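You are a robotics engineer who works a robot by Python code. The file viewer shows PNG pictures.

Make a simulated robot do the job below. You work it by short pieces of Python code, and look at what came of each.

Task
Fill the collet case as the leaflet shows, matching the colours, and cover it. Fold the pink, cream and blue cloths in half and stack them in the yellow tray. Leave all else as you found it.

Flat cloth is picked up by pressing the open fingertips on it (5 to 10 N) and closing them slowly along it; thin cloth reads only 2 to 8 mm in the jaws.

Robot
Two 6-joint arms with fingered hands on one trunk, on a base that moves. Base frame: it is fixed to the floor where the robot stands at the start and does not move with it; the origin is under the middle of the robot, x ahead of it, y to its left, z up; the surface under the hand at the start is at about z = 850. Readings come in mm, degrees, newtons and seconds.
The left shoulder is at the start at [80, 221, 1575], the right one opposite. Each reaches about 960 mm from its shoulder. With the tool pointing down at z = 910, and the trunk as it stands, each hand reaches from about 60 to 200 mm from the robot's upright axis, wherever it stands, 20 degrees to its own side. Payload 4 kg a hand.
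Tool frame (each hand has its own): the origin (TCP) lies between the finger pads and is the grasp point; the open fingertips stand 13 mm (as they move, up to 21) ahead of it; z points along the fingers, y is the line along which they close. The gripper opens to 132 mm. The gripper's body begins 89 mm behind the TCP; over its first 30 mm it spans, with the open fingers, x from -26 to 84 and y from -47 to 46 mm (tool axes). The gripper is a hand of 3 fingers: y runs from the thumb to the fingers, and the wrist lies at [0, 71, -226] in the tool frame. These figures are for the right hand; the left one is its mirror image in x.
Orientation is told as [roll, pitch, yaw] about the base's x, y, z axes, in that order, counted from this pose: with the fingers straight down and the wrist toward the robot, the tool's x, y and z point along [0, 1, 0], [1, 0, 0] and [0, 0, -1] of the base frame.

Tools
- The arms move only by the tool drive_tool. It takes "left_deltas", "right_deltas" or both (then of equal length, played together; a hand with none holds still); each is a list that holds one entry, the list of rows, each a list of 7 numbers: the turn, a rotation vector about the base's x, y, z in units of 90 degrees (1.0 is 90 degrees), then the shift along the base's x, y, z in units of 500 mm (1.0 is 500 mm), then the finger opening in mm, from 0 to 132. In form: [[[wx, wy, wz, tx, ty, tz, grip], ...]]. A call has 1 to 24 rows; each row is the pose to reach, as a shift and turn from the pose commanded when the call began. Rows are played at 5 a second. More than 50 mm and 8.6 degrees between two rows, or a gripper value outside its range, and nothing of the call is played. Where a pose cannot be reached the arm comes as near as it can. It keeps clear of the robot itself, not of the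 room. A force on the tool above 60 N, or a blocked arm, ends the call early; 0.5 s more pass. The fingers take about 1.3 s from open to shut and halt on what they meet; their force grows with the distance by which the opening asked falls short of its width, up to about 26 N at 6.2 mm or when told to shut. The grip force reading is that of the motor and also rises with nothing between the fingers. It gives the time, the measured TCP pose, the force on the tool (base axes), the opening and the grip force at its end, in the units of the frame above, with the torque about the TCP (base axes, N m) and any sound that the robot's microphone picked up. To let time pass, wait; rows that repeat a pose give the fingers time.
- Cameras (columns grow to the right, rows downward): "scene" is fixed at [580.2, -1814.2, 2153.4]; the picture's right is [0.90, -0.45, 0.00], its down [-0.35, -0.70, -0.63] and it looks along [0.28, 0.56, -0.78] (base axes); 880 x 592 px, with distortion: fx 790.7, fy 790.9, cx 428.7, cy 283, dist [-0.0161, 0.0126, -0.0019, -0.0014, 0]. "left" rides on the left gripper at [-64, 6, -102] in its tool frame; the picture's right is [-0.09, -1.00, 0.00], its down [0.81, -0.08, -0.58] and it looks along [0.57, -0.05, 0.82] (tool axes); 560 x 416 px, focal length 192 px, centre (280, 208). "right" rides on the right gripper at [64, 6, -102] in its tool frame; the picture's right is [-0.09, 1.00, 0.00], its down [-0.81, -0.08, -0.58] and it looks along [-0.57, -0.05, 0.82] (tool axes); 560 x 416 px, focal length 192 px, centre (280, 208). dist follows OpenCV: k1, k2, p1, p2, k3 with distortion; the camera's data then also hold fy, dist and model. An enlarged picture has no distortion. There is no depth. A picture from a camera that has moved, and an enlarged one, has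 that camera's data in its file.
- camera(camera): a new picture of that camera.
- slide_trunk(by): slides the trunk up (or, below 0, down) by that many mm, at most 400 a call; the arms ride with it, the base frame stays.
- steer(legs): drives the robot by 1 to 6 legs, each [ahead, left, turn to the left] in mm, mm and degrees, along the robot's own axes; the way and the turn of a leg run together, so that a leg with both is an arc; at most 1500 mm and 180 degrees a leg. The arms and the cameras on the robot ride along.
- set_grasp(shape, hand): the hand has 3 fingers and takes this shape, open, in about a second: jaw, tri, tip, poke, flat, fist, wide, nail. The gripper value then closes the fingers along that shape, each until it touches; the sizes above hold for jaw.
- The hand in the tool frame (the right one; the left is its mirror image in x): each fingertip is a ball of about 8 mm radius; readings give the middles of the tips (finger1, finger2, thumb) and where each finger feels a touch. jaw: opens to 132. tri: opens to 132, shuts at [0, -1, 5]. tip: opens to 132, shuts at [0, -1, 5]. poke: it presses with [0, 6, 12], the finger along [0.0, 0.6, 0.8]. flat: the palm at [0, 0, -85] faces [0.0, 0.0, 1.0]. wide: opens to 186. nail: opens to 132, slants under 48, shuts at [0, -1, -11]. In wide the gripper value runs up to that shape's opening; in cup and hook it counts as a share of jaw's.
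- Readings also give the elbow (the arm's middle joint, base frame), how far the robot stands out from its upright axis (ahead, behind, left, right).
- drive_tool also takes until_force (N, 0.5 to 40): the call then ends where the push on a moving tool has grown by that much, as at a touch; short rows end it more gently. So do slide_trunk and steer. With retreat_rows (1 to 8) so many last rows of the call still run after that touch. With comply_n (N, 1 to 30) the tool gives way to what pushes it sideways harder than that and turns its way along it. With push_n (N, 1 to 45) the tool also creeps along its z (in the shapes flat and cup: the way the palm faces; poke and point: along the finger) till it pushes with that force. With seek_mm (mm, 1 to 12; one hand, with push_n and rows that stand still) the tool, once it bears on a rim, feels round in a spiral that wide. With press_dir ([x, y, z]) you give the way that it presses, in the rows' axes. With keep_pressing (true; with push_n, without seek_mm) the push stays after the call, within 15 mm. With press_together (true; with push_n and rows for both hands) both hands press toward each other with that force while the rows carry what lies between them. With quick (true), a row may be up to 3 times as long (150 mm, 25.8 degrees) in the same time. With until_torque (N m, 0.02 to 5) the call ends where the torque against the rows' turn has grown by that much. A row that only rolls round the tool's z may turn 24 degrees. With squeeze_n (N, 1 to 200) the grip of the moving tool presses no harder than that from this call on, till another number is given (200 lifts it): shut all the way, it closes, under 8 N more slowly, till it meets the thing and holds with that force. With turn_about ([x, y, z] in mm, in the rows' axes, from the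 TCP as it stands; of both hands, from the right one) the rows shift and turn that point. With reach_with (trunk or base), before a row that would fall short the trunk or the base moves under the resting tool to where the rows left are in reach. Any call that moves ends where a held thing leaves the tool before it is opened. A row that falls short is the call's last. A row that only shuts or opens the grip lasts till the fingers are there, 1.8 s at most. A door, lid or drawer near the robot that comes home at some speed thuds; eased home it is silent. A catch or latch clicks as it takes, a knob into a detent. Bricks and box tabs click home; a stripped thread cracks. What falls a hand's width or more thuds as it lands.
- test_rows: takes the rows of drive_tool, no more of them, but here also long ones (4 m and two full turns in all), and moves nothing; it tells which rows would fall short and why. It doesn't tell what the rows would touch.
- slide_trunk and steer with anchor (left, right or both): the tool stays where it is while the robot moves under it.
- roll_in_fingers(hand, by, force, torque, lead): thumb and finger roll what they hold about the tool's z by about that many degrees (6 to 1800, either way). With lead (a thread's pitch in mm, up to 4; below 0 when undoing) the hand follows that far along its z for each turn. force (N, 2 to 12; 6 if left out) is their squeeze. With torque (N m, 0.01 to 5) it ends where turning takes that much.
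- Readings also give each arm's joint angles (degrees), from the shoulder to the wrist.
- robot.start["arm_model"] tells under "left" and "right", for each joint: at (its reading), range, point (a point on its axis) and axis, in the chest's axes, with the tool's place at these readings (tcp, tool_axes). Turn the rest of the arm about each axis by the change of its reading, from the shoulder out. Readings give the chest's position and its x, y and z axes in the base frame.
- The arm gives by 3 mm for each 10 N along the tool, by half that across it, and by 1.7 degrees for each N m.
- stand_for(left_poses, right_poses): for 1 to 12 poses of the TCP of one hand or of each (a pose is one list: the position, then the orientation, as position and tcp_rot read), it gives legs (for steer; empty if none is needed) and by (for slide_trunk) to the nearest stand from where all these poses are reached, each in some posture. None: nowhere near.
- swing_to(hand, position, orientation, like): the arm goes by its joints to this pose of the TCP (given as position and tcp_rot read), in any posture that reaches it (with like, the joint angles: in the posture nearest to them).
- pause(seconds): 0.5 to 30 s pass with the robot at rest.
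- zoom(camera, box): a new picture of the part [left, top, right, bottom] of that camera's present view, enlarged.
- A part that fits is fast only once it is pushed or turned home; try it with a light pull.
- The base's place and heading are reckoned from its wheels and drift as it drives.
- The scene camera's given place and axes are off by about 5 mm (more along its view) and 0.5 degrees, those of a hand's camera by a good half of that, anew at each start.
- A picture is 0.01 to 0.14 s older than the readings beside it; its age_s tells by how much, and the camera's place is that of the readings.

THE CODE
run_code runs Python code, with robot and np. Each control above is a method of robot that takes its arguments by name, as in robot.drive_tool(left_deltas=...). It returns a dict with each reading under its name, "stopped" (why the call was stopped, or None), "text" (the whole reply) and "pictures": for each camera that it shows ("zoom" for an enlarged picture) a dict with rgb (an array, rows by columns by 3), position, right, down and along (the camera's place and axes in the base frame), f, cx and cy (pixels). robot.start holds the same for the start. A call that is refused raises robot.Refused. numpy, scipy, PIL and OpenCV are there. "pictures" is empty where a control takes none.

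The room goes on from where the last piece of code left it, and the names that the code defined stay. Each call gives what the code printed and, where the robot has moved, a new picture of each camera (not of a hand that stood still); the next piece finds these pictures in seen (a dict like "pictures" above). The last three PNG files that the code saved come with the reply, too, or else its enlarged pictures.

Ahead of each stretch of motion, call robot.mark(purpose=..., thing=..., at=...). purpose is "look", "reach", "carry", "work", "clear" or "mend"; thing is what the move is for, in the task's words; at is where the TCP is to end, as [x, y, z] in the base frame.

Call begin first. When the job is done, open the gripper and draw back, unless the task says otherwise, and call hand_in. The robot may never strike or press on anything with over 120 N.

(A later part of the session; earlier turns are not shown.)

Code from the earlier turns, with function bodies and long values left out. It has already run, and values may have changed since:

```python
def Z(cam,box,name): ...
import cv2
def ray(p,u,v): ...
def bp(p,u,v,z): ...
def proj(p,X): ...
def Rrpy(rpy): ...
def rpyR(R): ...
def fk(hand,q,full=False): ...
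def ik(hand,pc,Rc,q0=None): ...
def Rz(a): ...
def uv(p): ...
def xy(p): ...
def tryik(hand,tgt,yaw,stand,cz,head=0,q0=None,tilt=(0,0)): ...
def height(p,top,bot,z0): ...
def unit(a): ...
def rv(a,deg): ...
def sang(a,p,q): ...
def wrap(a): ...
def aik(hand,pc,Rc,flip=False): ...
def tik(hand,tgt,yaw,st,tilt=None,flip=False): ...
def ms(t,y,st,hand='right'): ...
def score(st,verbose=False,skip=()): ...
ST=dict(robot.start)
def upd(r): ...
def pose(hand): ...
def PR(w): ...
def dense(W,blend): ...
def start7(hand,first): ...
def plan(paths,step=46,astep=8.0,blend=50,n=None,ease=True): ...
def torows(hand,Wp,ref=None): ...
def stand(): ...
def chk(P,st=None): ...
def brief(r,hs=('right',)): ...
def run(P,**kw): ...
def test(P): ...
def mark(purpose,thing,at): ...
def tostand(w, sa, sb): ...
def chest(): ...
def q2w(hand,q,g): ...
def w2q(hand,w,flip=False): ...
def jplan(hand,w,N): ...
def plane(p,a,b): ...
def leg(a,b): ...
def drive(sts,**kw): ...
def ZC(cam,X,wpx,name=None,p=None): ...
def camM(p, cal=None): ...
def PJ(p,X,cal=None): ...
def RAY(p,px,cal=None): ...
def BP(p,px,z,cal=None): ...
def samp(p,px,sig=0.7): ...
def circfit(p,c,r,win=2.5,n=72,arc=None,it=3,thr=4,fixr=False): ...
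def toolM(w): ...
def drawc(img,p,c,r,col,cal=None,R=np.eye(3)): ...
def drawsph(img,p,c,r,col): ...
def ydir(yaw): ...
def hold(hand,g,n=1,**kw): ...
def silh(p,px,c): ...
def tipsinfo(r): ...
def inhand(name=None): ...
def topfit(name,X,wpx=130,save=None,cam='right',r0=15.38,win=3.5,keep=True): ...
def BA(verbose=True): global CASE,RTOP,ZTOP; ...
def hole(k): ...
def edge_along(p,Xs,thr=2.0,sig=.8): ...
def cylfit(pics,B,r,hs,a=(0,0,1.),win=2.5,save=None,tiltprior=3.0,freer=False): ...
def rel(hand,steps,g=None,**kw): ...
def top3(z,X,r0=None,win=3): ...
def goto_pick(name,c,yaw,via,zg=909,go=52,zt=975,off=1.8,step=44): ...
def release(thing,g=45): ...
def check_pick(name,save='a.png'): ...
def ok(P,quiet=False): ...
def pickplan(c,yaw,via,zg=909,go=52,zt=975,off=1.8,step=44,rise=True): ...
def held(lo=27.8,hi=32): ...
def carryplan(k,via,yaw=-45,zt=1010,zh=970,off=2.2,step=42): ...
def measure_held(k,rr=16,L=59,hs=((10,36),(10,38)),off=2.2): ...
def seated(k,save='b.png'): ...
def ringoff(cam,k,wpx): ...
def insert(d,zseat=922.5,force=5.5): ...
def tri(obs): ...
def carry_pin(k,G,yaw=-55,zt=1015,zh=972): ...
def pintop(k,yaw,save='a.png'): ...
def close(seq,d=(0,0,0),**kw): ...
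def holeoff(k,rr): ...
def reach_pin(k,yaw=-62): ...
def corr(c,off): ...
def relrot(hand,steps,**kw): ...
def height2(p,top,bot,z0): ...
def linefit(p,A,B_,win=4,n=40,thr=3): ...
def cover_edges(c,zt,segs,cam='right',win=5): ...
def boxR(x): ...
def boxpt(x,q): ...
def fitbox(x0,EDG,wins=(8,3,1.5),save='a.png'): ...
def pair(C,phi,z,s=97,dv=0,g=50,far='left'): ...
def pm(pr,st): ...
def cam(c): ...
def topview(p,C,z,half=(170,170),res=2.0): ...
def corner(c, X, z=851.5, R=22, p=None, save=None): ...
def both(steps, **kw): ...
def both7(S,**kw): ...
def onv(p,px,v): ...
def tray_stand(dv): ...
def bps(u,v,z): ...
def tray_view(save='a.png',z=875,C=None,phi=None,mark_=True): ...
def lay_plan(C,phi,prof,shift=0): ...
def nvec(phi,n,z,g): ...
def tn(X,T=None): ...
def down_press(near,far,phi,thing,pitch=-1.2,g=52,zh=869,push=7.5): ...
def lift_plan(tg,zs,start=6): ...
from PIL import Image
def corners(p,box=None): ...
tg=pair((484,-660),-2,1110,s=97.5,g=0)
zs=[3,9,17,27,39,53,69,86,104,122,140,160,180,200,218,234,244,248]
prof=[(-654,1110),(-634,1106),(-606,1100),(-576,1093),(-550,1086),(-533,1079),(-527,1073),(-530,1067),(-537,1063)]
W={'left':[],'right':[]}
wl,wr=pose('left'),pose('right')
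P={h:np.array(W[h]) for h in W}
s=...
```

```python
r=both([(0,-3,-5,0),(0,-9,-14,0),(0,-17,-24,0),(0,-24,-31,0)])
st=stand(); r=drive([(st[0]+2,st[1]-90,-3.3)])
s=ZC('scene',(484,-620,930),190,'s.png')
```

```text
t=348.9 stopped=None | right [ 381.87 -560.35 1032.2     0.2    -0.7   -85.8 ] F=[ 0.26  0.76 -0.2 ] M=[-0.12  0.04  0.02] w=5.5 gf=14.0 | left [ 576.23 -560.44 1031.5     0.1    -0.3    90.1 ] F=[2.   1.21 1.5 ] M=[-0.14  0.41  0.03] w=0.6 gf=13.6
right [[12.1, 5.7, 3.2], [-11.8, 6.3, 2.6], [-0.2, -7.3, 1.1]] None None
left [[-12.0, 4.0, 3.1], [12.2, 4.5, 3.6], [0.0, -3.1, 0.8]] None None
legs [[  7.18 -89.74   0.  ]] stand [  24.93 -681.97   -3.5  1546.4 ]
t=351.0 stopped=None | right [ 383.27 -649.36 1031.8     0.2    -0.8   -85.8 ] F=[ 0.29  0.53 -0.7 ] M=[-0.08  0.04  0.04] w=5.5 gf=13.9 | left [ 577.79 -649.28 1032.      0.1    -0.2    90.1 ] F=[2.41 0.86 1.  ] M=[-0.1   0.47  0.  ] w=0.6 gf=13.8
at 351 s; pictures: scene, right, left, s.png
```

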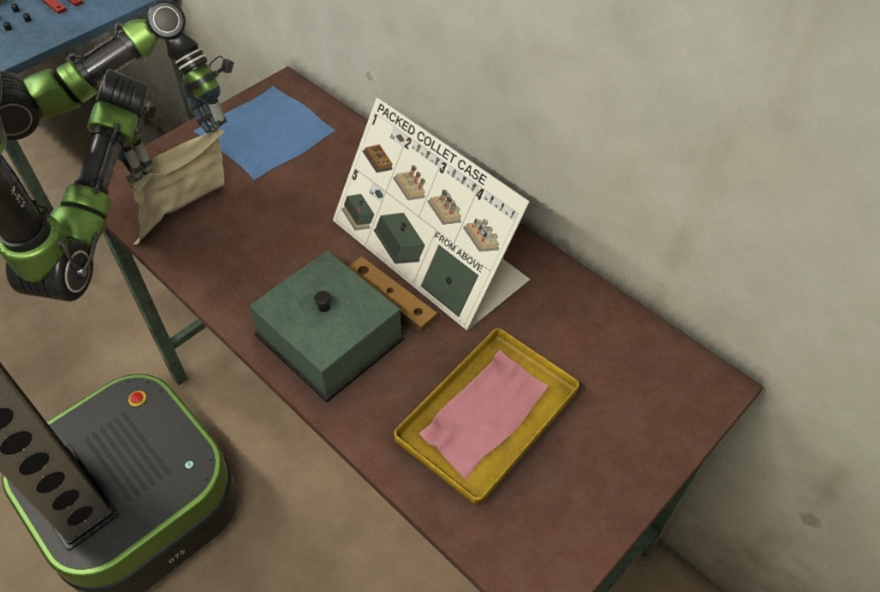

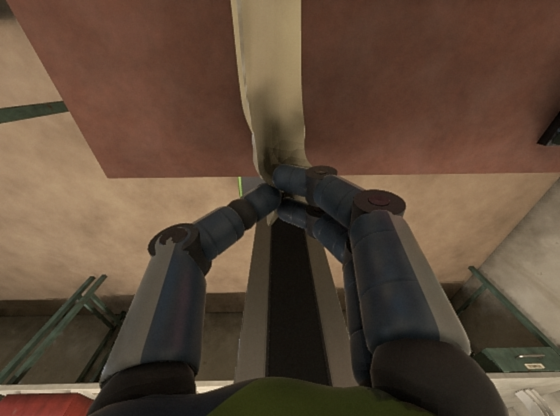

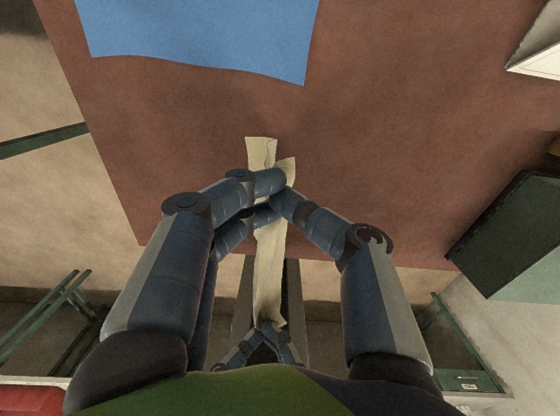

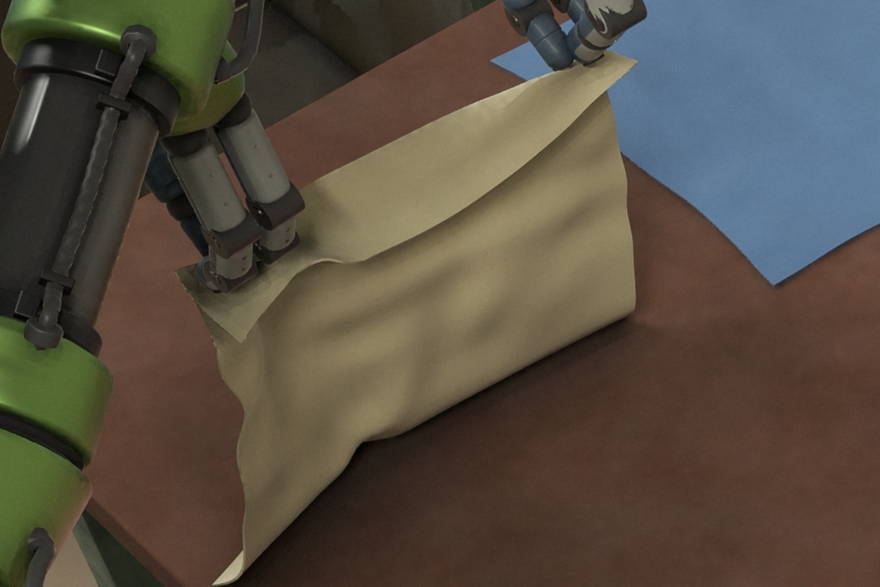

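```python
prof=[(-654,1029),(-666,1020),(-683,1004),(-701,986),(-719,968),(-737,950),(-755,932),(-772,916),(-788,903),(-801,895),(-808,891),(-810,886),(-809,878),(-808,871),(-807,868)]
W={'left':[],'right':[]}
for i,(v,z) in enumerate(prof):
    g=min(1,i/9)
    W['left'].append([577.5,v,z,0,-.8,90,0])
    W['right'].append([383,v,z,0,-.8,-86-4*g,0])
P={h:np.array(W[h]) for h in W}; chk(P)
if ok(P):
    mark('mend','cream cloth',P['right'][-1]); r=run(P)
    s=ZC('scene',(480,-710,855),170,'s.png')
    pl=ZC('left',(577,-800,860),220,'l.png')
    pr=ZC('right',(383,-800,860),220,'r.png')
```

```text
left 15 rows; min joint margin 21.3, min reach margin 20.4 end q [-27.42  30.79   0.    39.49  41.11 -55.59 101.47]
right 15 rows; min joint margin 25.3, min reach margin 181.7 end q [ -9.69 -12.32   0.    95.41  39.63 -80.88  90.5 ]
t=354.9 stopped=None | left [ 577.16 -809.61  867.9     0.1    -0.9    90.  ] F=[1.9 0.3 2. ] M=[-0.03  0.43  0.03] w=0.6 gf=14.5 | right [ 383.21 -809.25  868.5     0.2    -0.8   -90.  ] F=[-0.09  0.03  0.  ] M=[-0.01 -0.03  0.02] w=5.6 gf=14.3
at 355 s; pictures: scene, right, left, s.png, l.png, r.png
```

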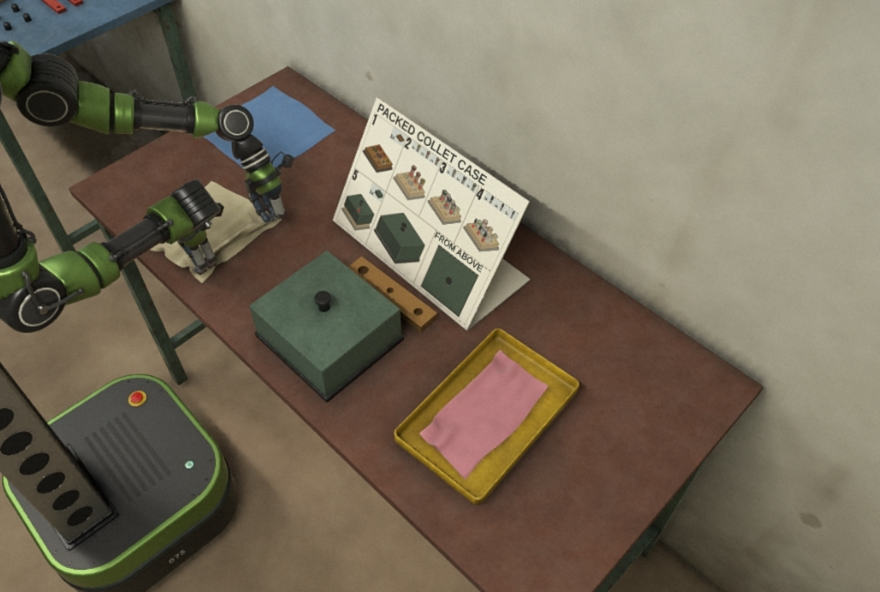

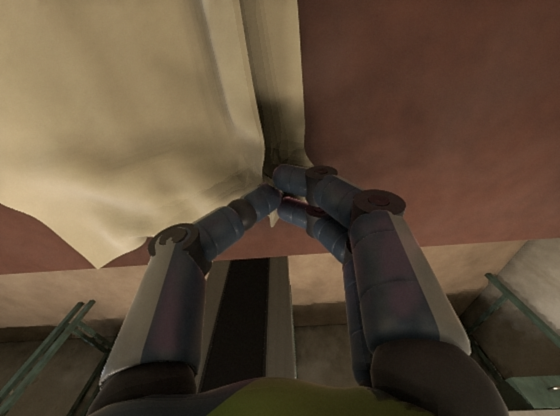

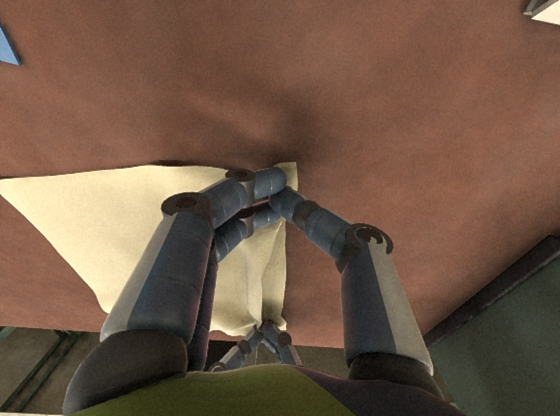

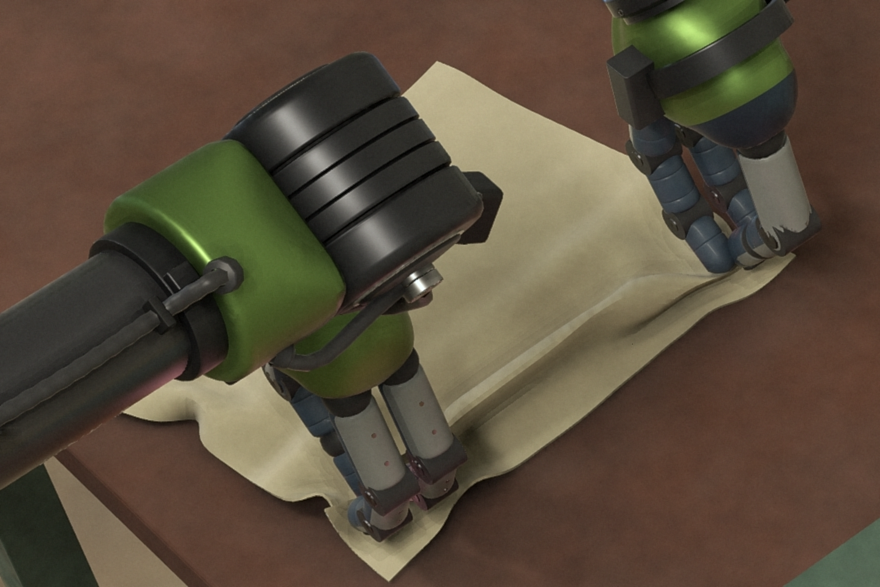

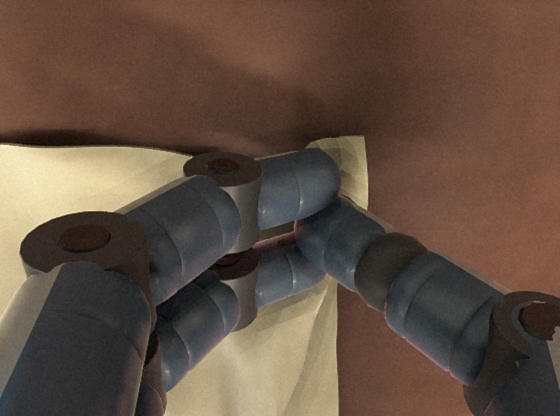

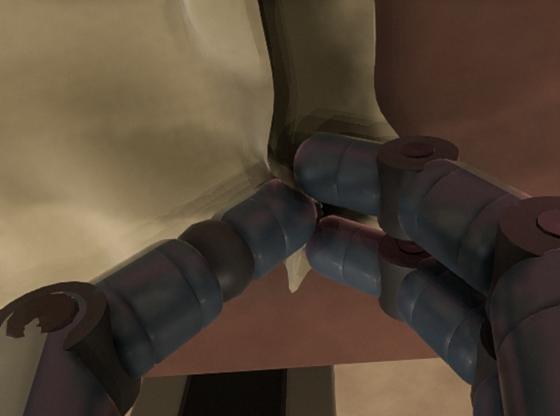

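```python
def stepsS(k):
    out=[(0,0,-1.5,1,0,0,0),(0,0,-3,2.5,0,0,0),(0,0,-3.5,2.5,0,0,0)]
    for g in (6,11,17,23,29,35,41,46): out.append((k*g/46,-g*.55,-3.5+g*.06,2.5,0,0,g))
    return out
r=both7({'right':stepsS(-1),'left':stepsS(1.5)},push_n=3.5)
r=both7({h:[(0,0,5,0,0,0,46),(0,4,18,-1,0,0,46),(0,20,36,-2,0,0,46),(0,48,48,-2.5,0,0,46),(0,78,52,-2.5,0,0,46),(0,98,50,-2.5,0,0,46)] for h in ('left','right')})
s=ZC('scene',(470,-720,855),175,'s.png')
a,_,_=topview(cam('right'),(470,-720),853,half=(170,160),res=2.0); b,_,_=topview(cam('left'),(470,-720),853,half=(170,160),res=2.0)
Image.fromarray(np.hstack([a,b])).save('t.png')
```

```text
t=357.8 stopped=None | right [ 382.11 -833.94  866.1     0.      1.7   -89.9 ] F=[0.74 1.23 4.6 ] M=[-0.3   0.07  0.04] w=52.6 gf=0.1 | left [ 579.35 -834.9   866.8     0.1    -3.1    90.  ] F=[1.72 1.31 4.  ] M=[-0.42  0.45  0.01] w=51.1 gf=0.1
right [[11.7, 37.1, 5.0], [-12.1, 38.4, 4.7], [-0.3, -32.6, 4.2]] None None
left [[-12.6, 30.9, 3.9], [12.0, 30.4, 5.3], [-0.7, -37.1, 3.8]] None None
t=360.4 stopped=None | right [ 381.65 -736.37  913.8    -0.2    -0.5   -90.  ] F=[-0.25 -0.12 -0.4 ] M=[ 0.04 -0.04  0.  ] w=45.9 gf=0.0 | left [ 579.69 -735.61  916.6     0.1    -0.9    90.  ] F=[2.06 0.77 0.9 ] M=[-0.09  0.4   0.02] w=45.9 gf=0.1
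right [[11.9, 31.1, 4.7], [-11.7, 31.2, 4.8], [-0.3, -32.6, 4.2]] None None
left [[-12.6, 30.9, 3.9], [12.0, 30.4, 5.3], [-0.6, -32.5, 4.1]] None None
at 360 s; pictures: scene, right, left, s.png, t.png
```

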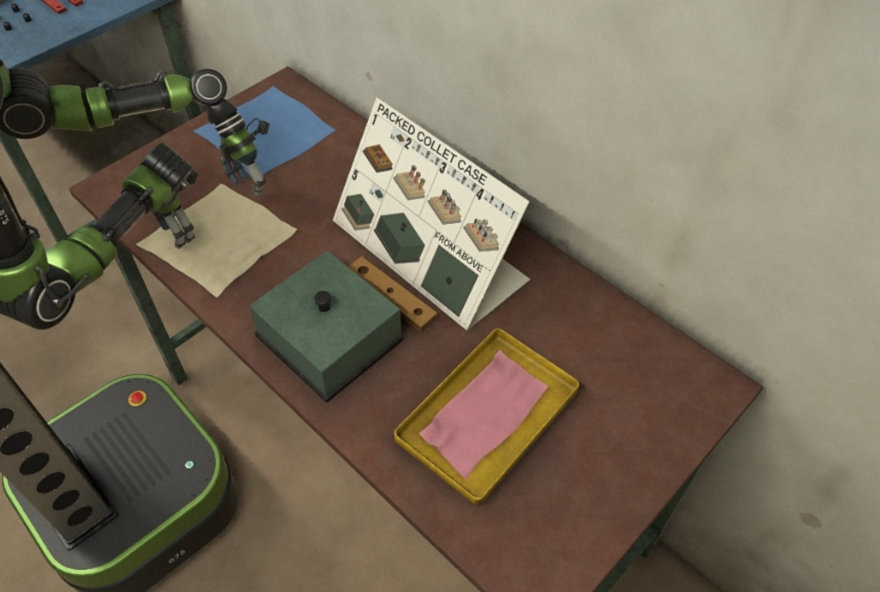

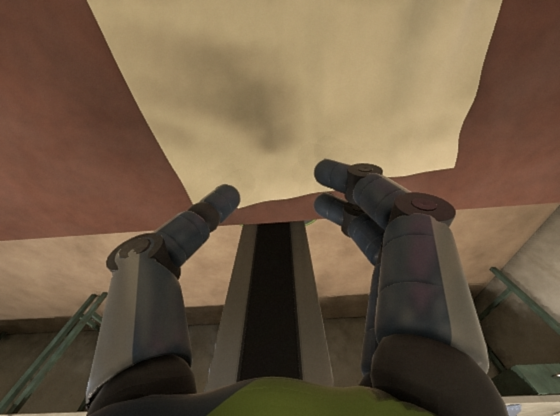

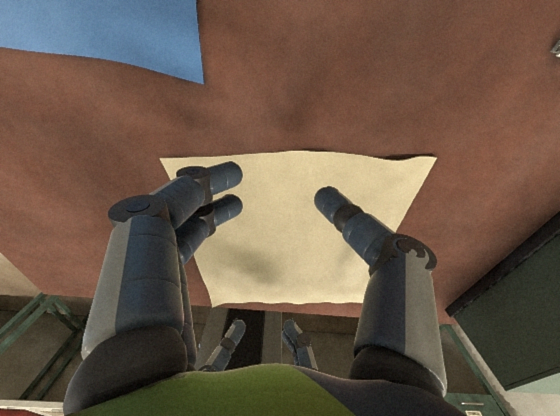

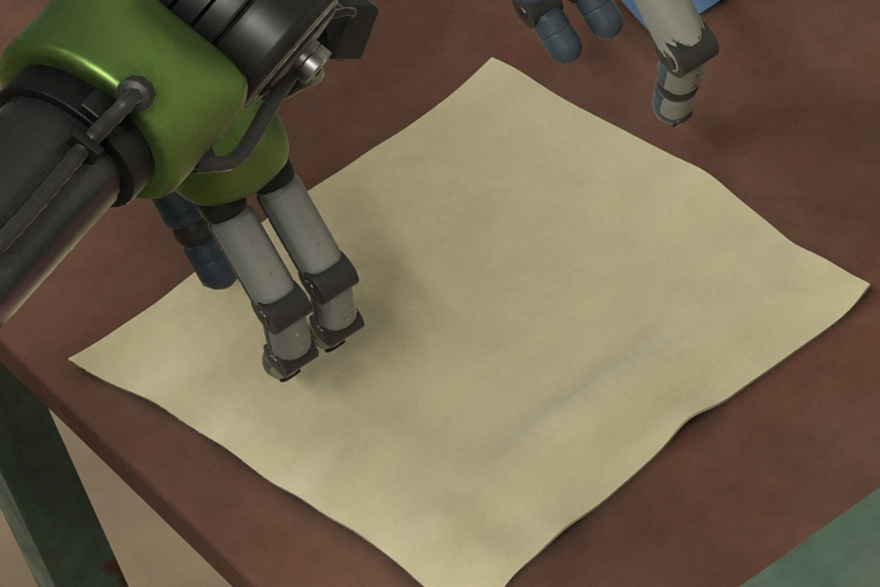

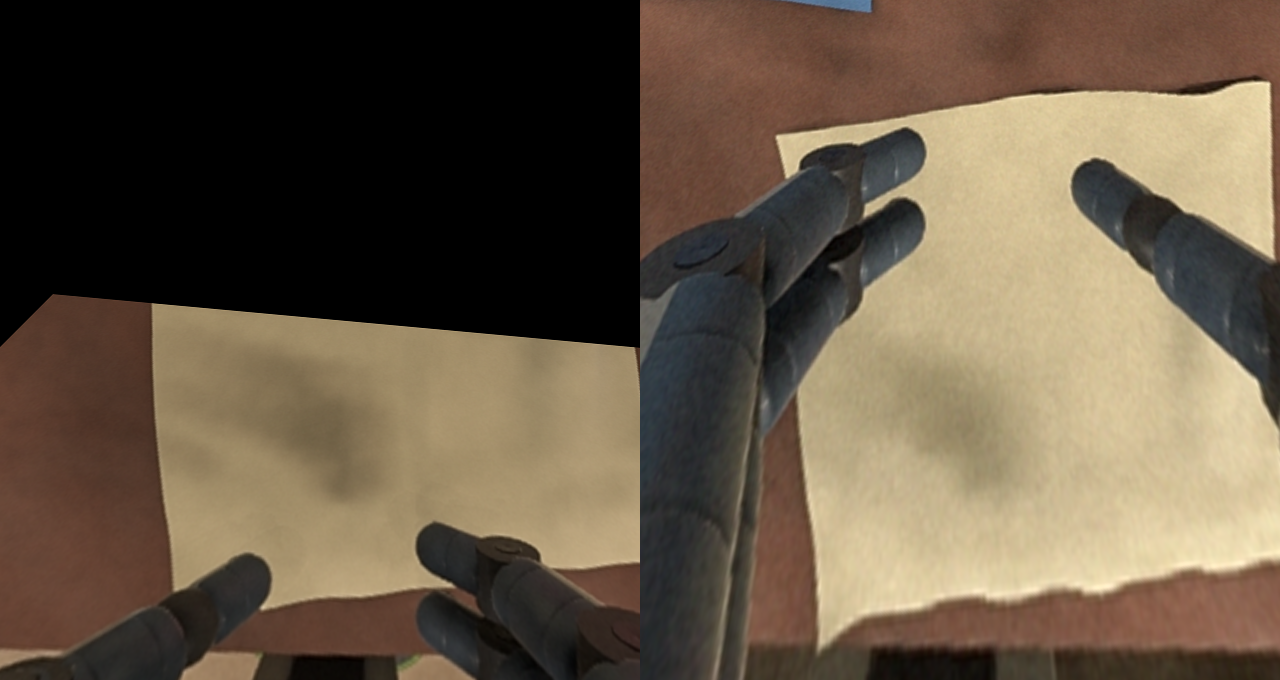

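```python
s=ZC('scene',(465,-750,855),200,'s.png')
pl=cam('left'); pr=cam('right')
a,_,_=topview(pr,(470,-760),853,half=(170,160),res=2.0); b,_,_=topview(pl,(470,-760),853,half=(170,160),res=2.0); c,_,_=topview(s,(470,-760),853,half=(170,160),res=2.0)
Image.fromarray(np.hstack([a,b,c])).save('t.png')
```

```text
at 360 s; pictures: s.png, t.png
```

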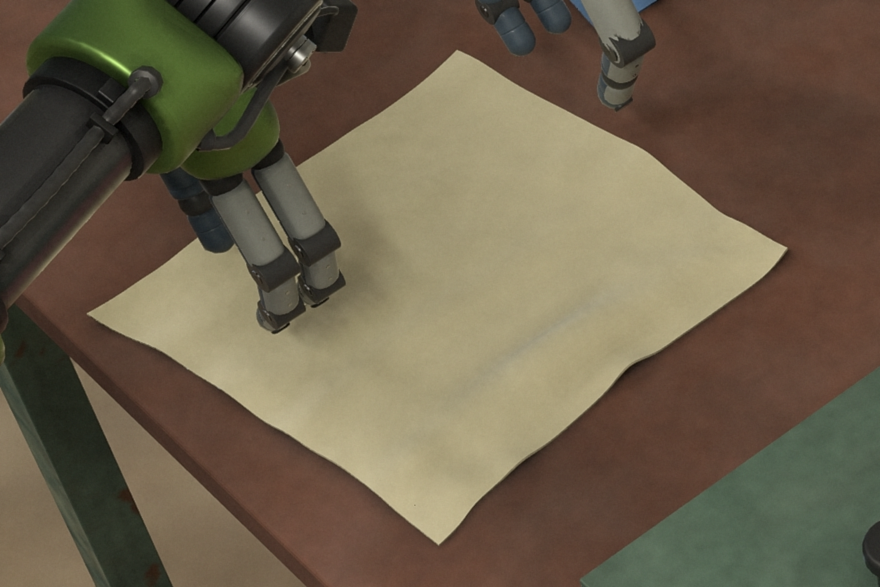

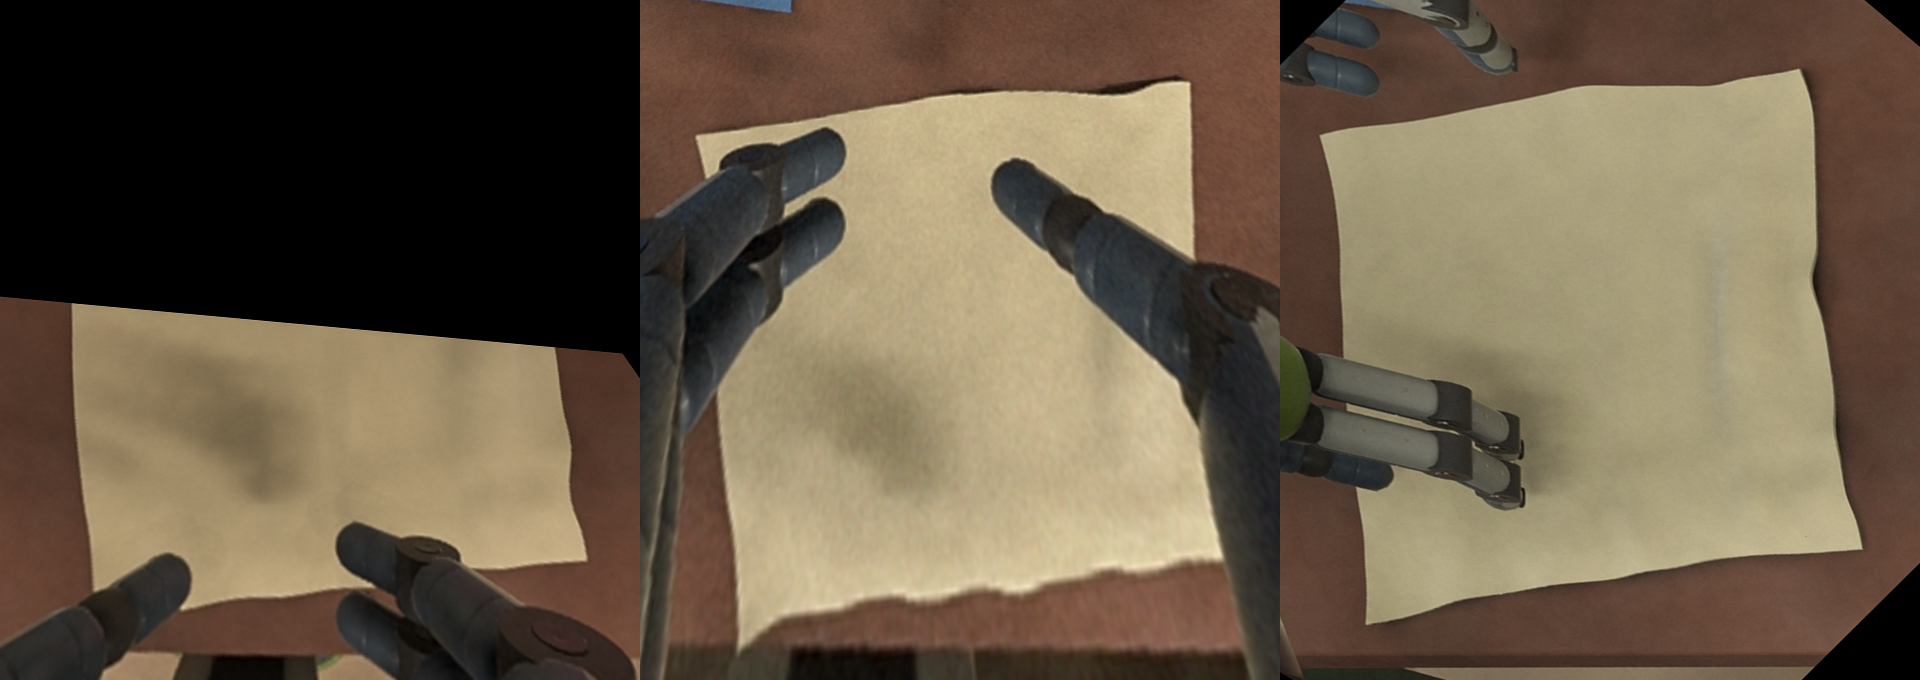

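```python
def mom(h): 
    return float(uv(np.array(ST[h+'_moment'],float))[0]), float(ST[h+'_wrist_force'][2])
def set_down(near,far,phi,thing,pitch={'right':-.3,'left':-.3},g=46,zh=868,push=4.5):
    pr={'right':np.array([*near,zh,0,pitch['right'],phi-90,g]),'left':np.array([*far,zh,0,pitch['left'],phi+90,g])}
    P=plan({h:[pr[h]+[0,0,14,0,0,0,0]] for h in pr},step=30)
    for h in P: P[h]=np.vstack([P[h],pr[h]+[0,0,5,0,0,0,0],pr[h]])
    chk(P)
    if not ok(P): return None
    mark('reach',thing,pr['right']); r=run(P)
    global M0; M0={h:mom(h) for h in pr}
    e={h:pr[h][:2]-pose(h)[:2] for h in pr}
    r=both({h:[(e[h][0],e[h][1],0,g)]*6 for h in pr},push_n=push)
    bal()
def bal():
    for h in M0:
        m=mom(h); F=m[1]-M0[h][1]; print(h,'press %.1f N, acts at %+.0f mm (left of TCP)'%(F,(m[0]-M0[h][0])/max(F,.1)*1000),'Fv',np.round(uv(np.array(ST[h+'_wrist_force'],float))[1],1))
set_down((373,-766.5),(564.5,-753.3),4.5,'cream cloth')
s=ZC('scene',(465,-760,855),200,'s.png')
```

```text
right 5 rows; min joint margin 34.4, min reach margin 180.0 end q [-17.35 -11.97   0.    95.    40.1  -78.82  92.82]
left 5 rows; min joint margin 45.9, min reach margin 52.3 end q [-22.95  20.5    0.    56.06  39.12 -60.27 105.97]
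t=361.8 stopped=None | right [ 373.3  -766.18  867.9     0.2    -0.1   -85.8 ] F=[-0.56  0.83  0.3 ] M=[-0.17 -0.08  0.02] w=45.9 gf=0.0 | left [ 564.08 -753.6   867.9    -0.3    -0.3    94.5 ] F=[2.51 1.15 1.3 ] M=[-0.16  0.49  0.02] w=45.9 gf=0.2
t=363.8 stopped=None | right [ 372.85 -766.55  865.1     0.2    -0.2   -85.8 ] F=[-1.28  1.5   4.6 ] M=[-0.19  0.07  0.06] w=45.9 gf=0.1 | left [ 564.53 -752.6   865.2    -0.3    -0.3    94.5 ] F=[1.71 0.68 3.9 ] M=[-0.05  0.39  0.04] w=46.9 gf=0.1
right [[11.9, 31.1, 4.7], [-11.7, 31.2, 4.8], [-0.3, -32.1, 3.9]] None [-1.66, 0.6, 4.23]
left [[-12.6, 30.9, 3.9], [12.0, 30.4, 5.3], [-0.6, -32.5, 4.1]] None [1.82, 1.21, 2.76]
right press 4.3 N, acts at -6 mm (left of TCP) Fv 1.5
left press 2.6 N, acts at +43 mm (left of TCP) Fv 0.7
at 364 s; pictures: scene, right, left, s.png
```

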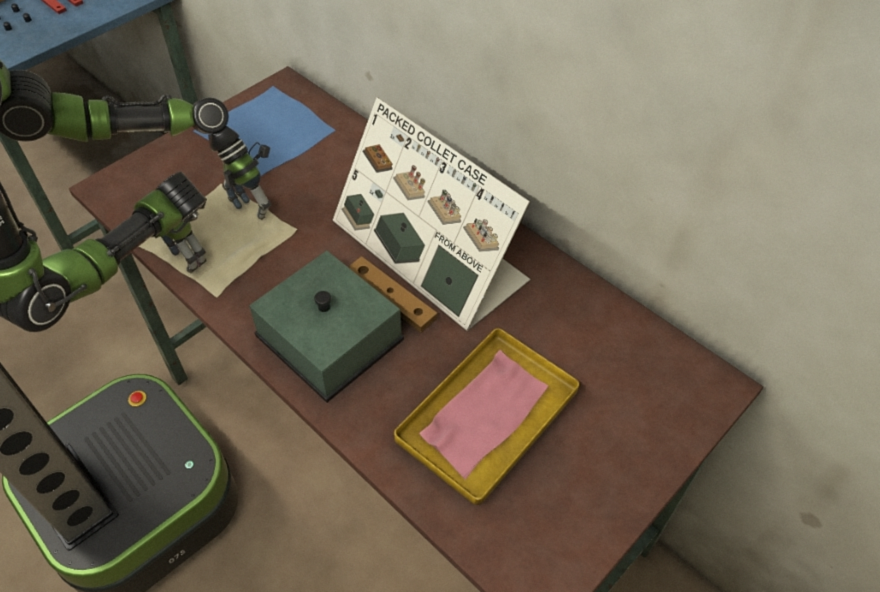

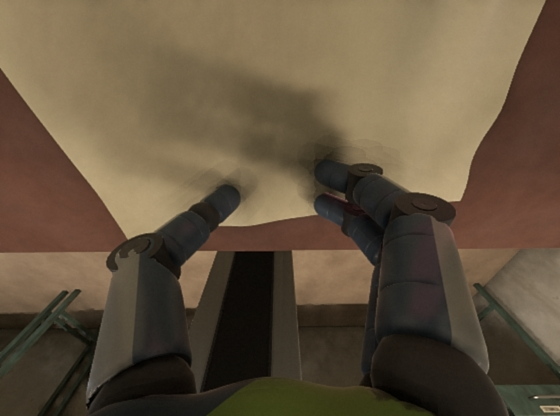

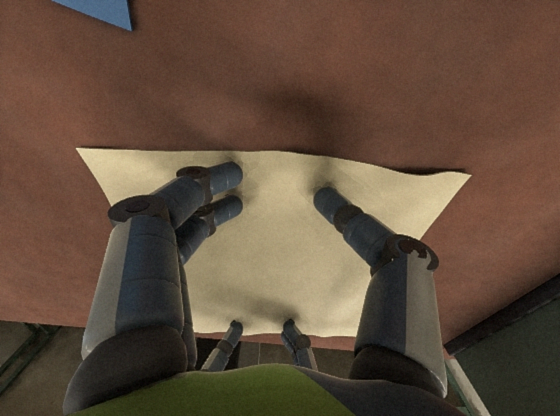

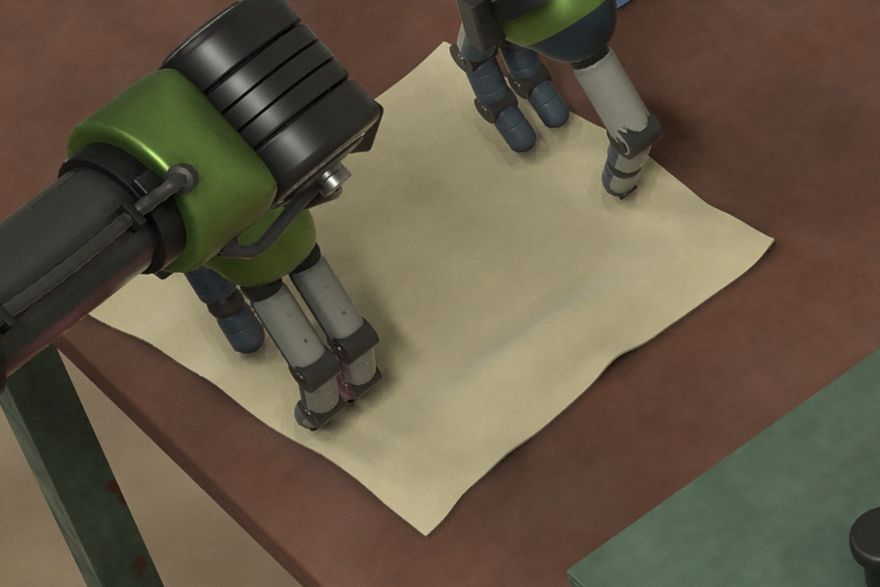

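```python
s0=s
gs=[46,46,42,38,34,30,26]
tr=[0,0,-.1,-.2,-.35,-.5,-.7]; tl=[.5,.7,.75,.85,1.0,1.15,1.35]
r=both7({'right':[(0,0,0,t,0,0,g) for g,t in zip(gs,tr)],'left':[(0,0,0,t,0,0,g) for g,t in zip(gs,tl)]},push_n=4.5,squeeze_n=7)
bal()
s=ZC('scene',(465,-760,855),200,'s.png')
def cmask(p,C=(470,-760),half=(170,160)):
    im,us,vs=topview(p,C,853,half=half,res=2.0); return im
def overlay(p0,p1,name='t.png',C=(470,-760)):
    a=cmask(p0,C); b=cmask(p1,C).copy()
    e=cv2.Canny(cv2.GaussianBlur(a[...,1],(3,3),0),40,110); b[e>0]=(0,255,255)
    Image.fromarray(b).resize((960,1020)).save(name)
overlay(s0,s)
```

```text
t=365.9 stopped=None | right [ 372.95 -766.27  864.      0.2    -0.9   -85.8 ] F=[-0.15  1.11  3.8 ] M=[-0.12  0.06  0.06] w=23.5 gf=3.2 | left [ 564.65 -753.8   864.     -0.3    -1.6    94.5 ] F=[ 2.68 -0.82  3.7 ] M=[-0.15  0.44  0.03] w=24.4 gf=3.7
right [[12.2, 16.6, 4.7], [-12.2, 18.5, 4.1], [-0.4, -16.9, 3.3]] None None
left [[-12.0, 17.1, 4.1], [12.5, 16.8, 4.8], [0.6, -16.6, 2.2]] None None
right press 3.5 N, acts at +14 mm (left of TCP) Fv 1.1
left press 2.4 N, acts at +2 mm (left of TCP) Fv -0.8
at 366 s; pictures: scene, right, left, s.png, t.png
```

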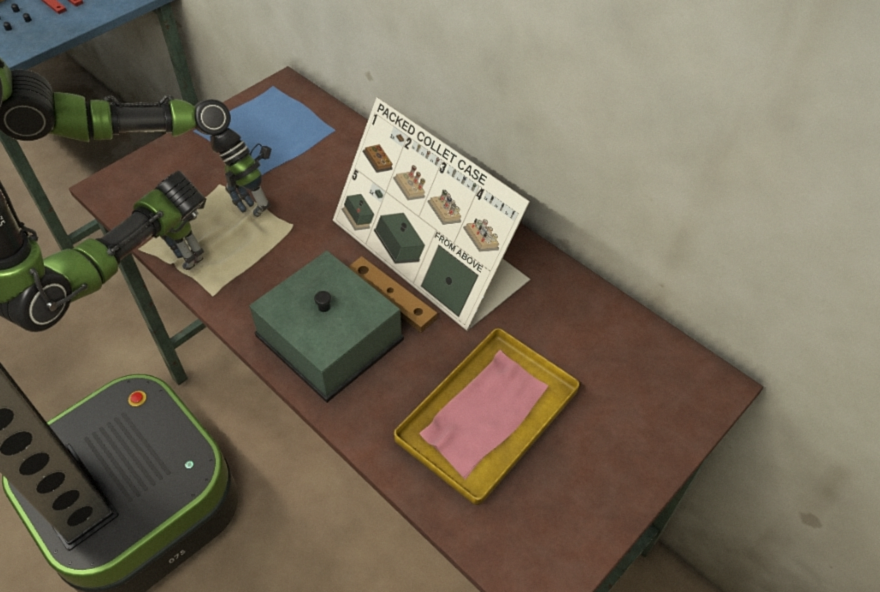

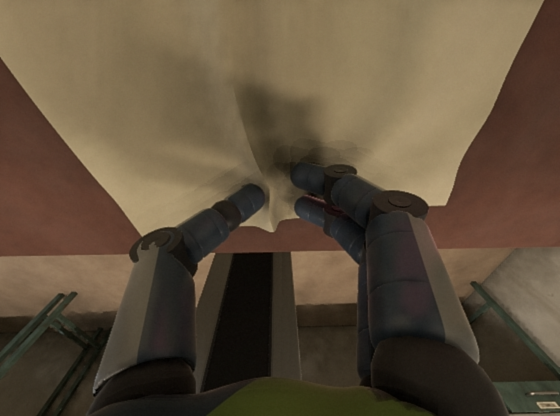

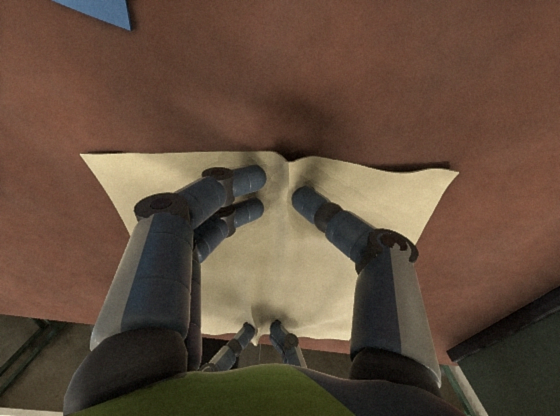

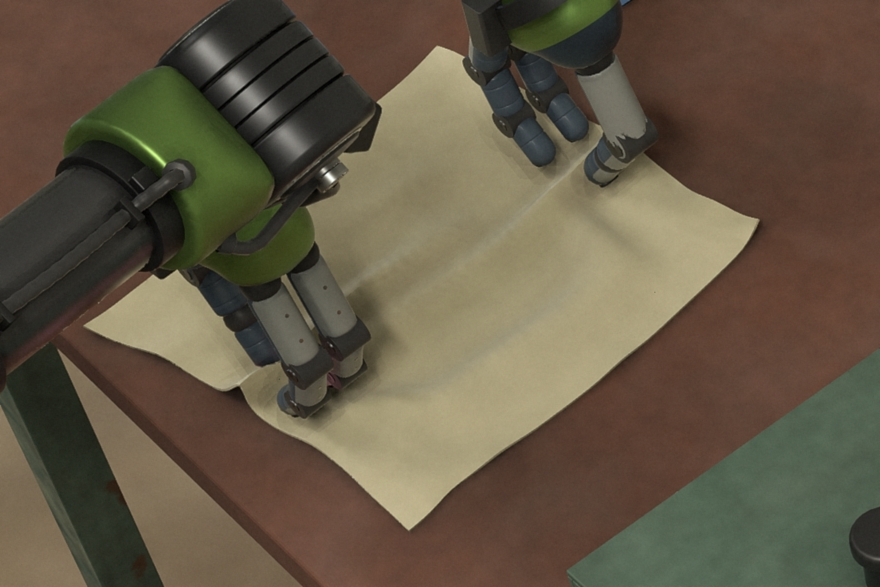

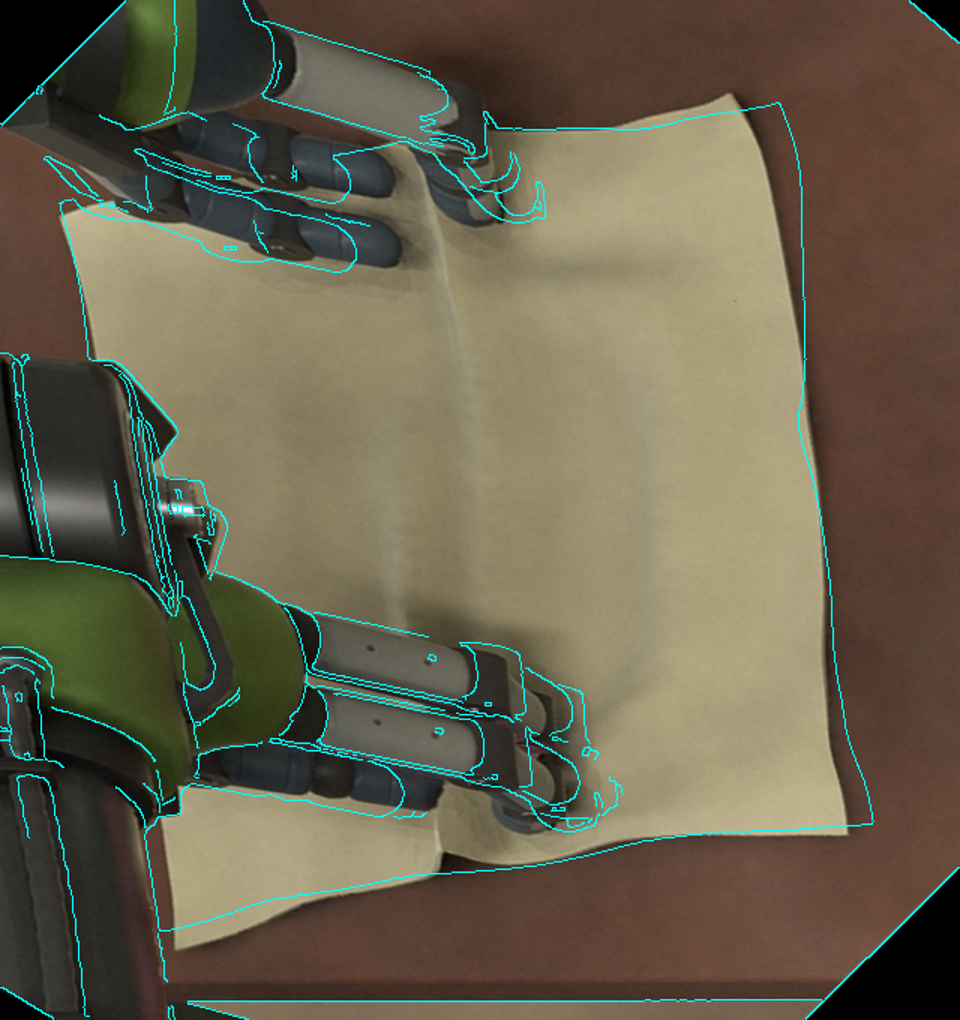

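```python
def edges(p,u,C=(470,-760),z=853):
    vs=np.arange(C[1]+170,C[1]-170,-.5); X=np.c_[np.full(len(vs),u),vs,np.full(len(vs),z)]
    px=PJ(p,X).astype(np.float32); col=cv2.remap(p['rgb'],px[None,:,0],px[None,:,1],cv2.INTER_LINEAR)[0].astype(float)
    m=(col[:,1]/(col[:,0]+1)>.8)&(col[:,1]>95)&(col[:,2]<col[:,0])
    i=np.where(m)[0]
    return (vs[i[0]],vs[i[-1]]) if len(i) else None
pl2=cam('left'); pr2=cam('right')
for u in (375,390,405,430,460): print('R',u,edges(pr,u),edges(pr2,u))
for u in (568,560,550,540): print('L',u,edges(pl,u),edges(pl2,u))
a,_,_=topview(pr2,(470,-760),853,half=(170,160),res=2.0); b,_,_=topview(pl2,(470,-760),853,half=(170,160),res=2.0)
Image.fromarray(np.hstack([a,b])).save('t.png')
z1=ZC('left',(565,-753,860),170,'l.png'); z2=ZC('right',(373,-766,860),170,'r.png')
```

```text
R 375 (np.float64(-644.0), np.float64(-890.5)) (np.float64(-654.0), np.float64(-882.0))
R 390 (np.float64(-641.5), np.float64(-885.0)) (np.float64(-650.5), np.float64(-879.0))
R 405 (np.float64(-640.0), np.float64(-884.5)) (np.float64(-648.0), np.float64(-880.0))
R 430 (np.float64(-637.5), np.float64(-882.5)) (np.float64(-644.5), np.float64(-879.0))
R 460 (np.float64(-636.0), np.float64(-878.0)) (np.float64(-657.0), np.float64(-757.0))
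L 568 (np.float64(-628.5), np.float64(-875.5)) (np.float64(-628.5), np.float64(-866.5))
L 560 (np.float64(-630.5), np.float64(-876.0)) (np.float64(-629.5), np.float64(-868.0))
L 550 (np.float64(-633.5), np.float64(-876.0)) (np.float64(-632.5), np.float64(-870.0))
L 540 (np.float64(-675.5), np.float64(-876.5)) (np.float64(-635.0), np.float64(-872.0))
at 366 s; pictures: t.png, l.png, r.png
```

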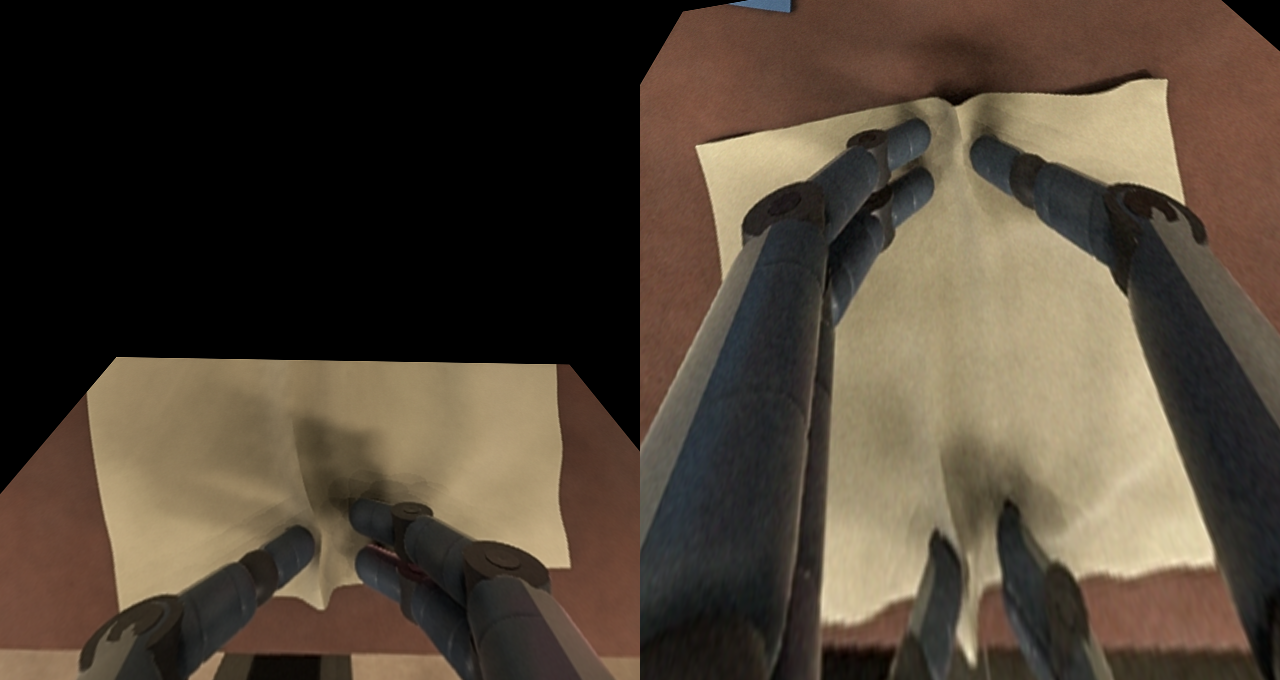

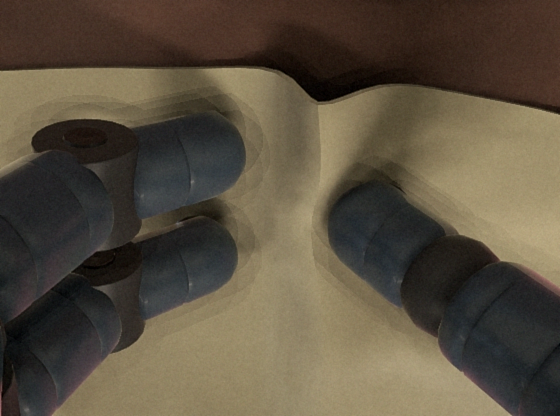

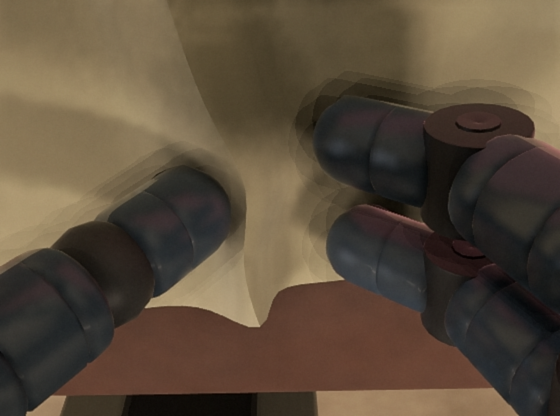

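```python
r=both7({'left':[(-.2,2.5,0,.3,0,0,31),(-.4,5,0,.3,0,0,36),(-.5,6.5,0,0,0,0,39),(-.5,6.5,0,-.6,0,0,39),(-.5,6.5,0,-1.1,0,0,39),(-.5,6.5,0,-1.1,0,0,39),(-.4,4.5,0,-1.1,0,0,35),(-.2,2.5,0,-1.0,0,0,31),(0,.5,0,-.9,0,0,27)]},push_n=6,squeeze_n=8)
bal()
pl3=cam('left')
for u in (568,560,550,540): print('L',u,edges(pl,u),edges(pl2,u),edges(pl3,u))
z1=ZC('left',(565,-753,860),170,'l.png')
s=ZC('scene',(465,-760,855),200,'s.png'); overlay(s0,s)
```

```text
t=368.4 stopped=None | right [ 373.04 -766.3   864.6     0.1    -1.    -85.8 ] F=[-0.48 -0.79  5.5 ] M=[-0.13  0.03  0.02] w=20.4 gf=0.2 | left [ 564.86 -751.34  863.9    -0.4    -1.     94.5 ] F=[2.16 3.81 5.3 ] M=[-0.06  0.42  0.07] w=24.4 gf=3.9
right [[12.0, 17.4, 5.6], [-12.4, 18.4, 4.7], [-0.4, -16.9, 3.3]] None None
left [[-12.2, 21.5, 4.1], [11.9, 14.8, 3.9], [-0.2, -14.9, 1.8]] None None
right press 5.2 N, acts at +8 mm (left of TCP) Fv -0.8
left press 4.0 N, acts at +26 mm (left of TCP) Fv 3.8
L 568 (np.float64(-628.5), np.float64(-875.5)) (np.float64(-628.5), np.float64(-866.5)) (np.float64(-629.5), np.float64(-866.0))
L 560 (np.float64(-630.5), np.float64(-876.0)) (np.float64(-629.5), np.float64(-868.0)) (np.float64(-631.0), np.float64(-868.0))
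L 550 (np.float64(-633.5), np.float64(-876.0)) (np.float64(-632.5), np.float64(-870.0)) (np.float64(-634.0), np.float64(-870.0))
L 540 (np.float64(-675.5), np.float64(-876.5)) (np.float64(-635.0), np.float64(-872.0)) (np.float64(-637.0), np.float64(-872.0))
at 368 s; pictures: scene, right, l.png, s.png, t.png
```

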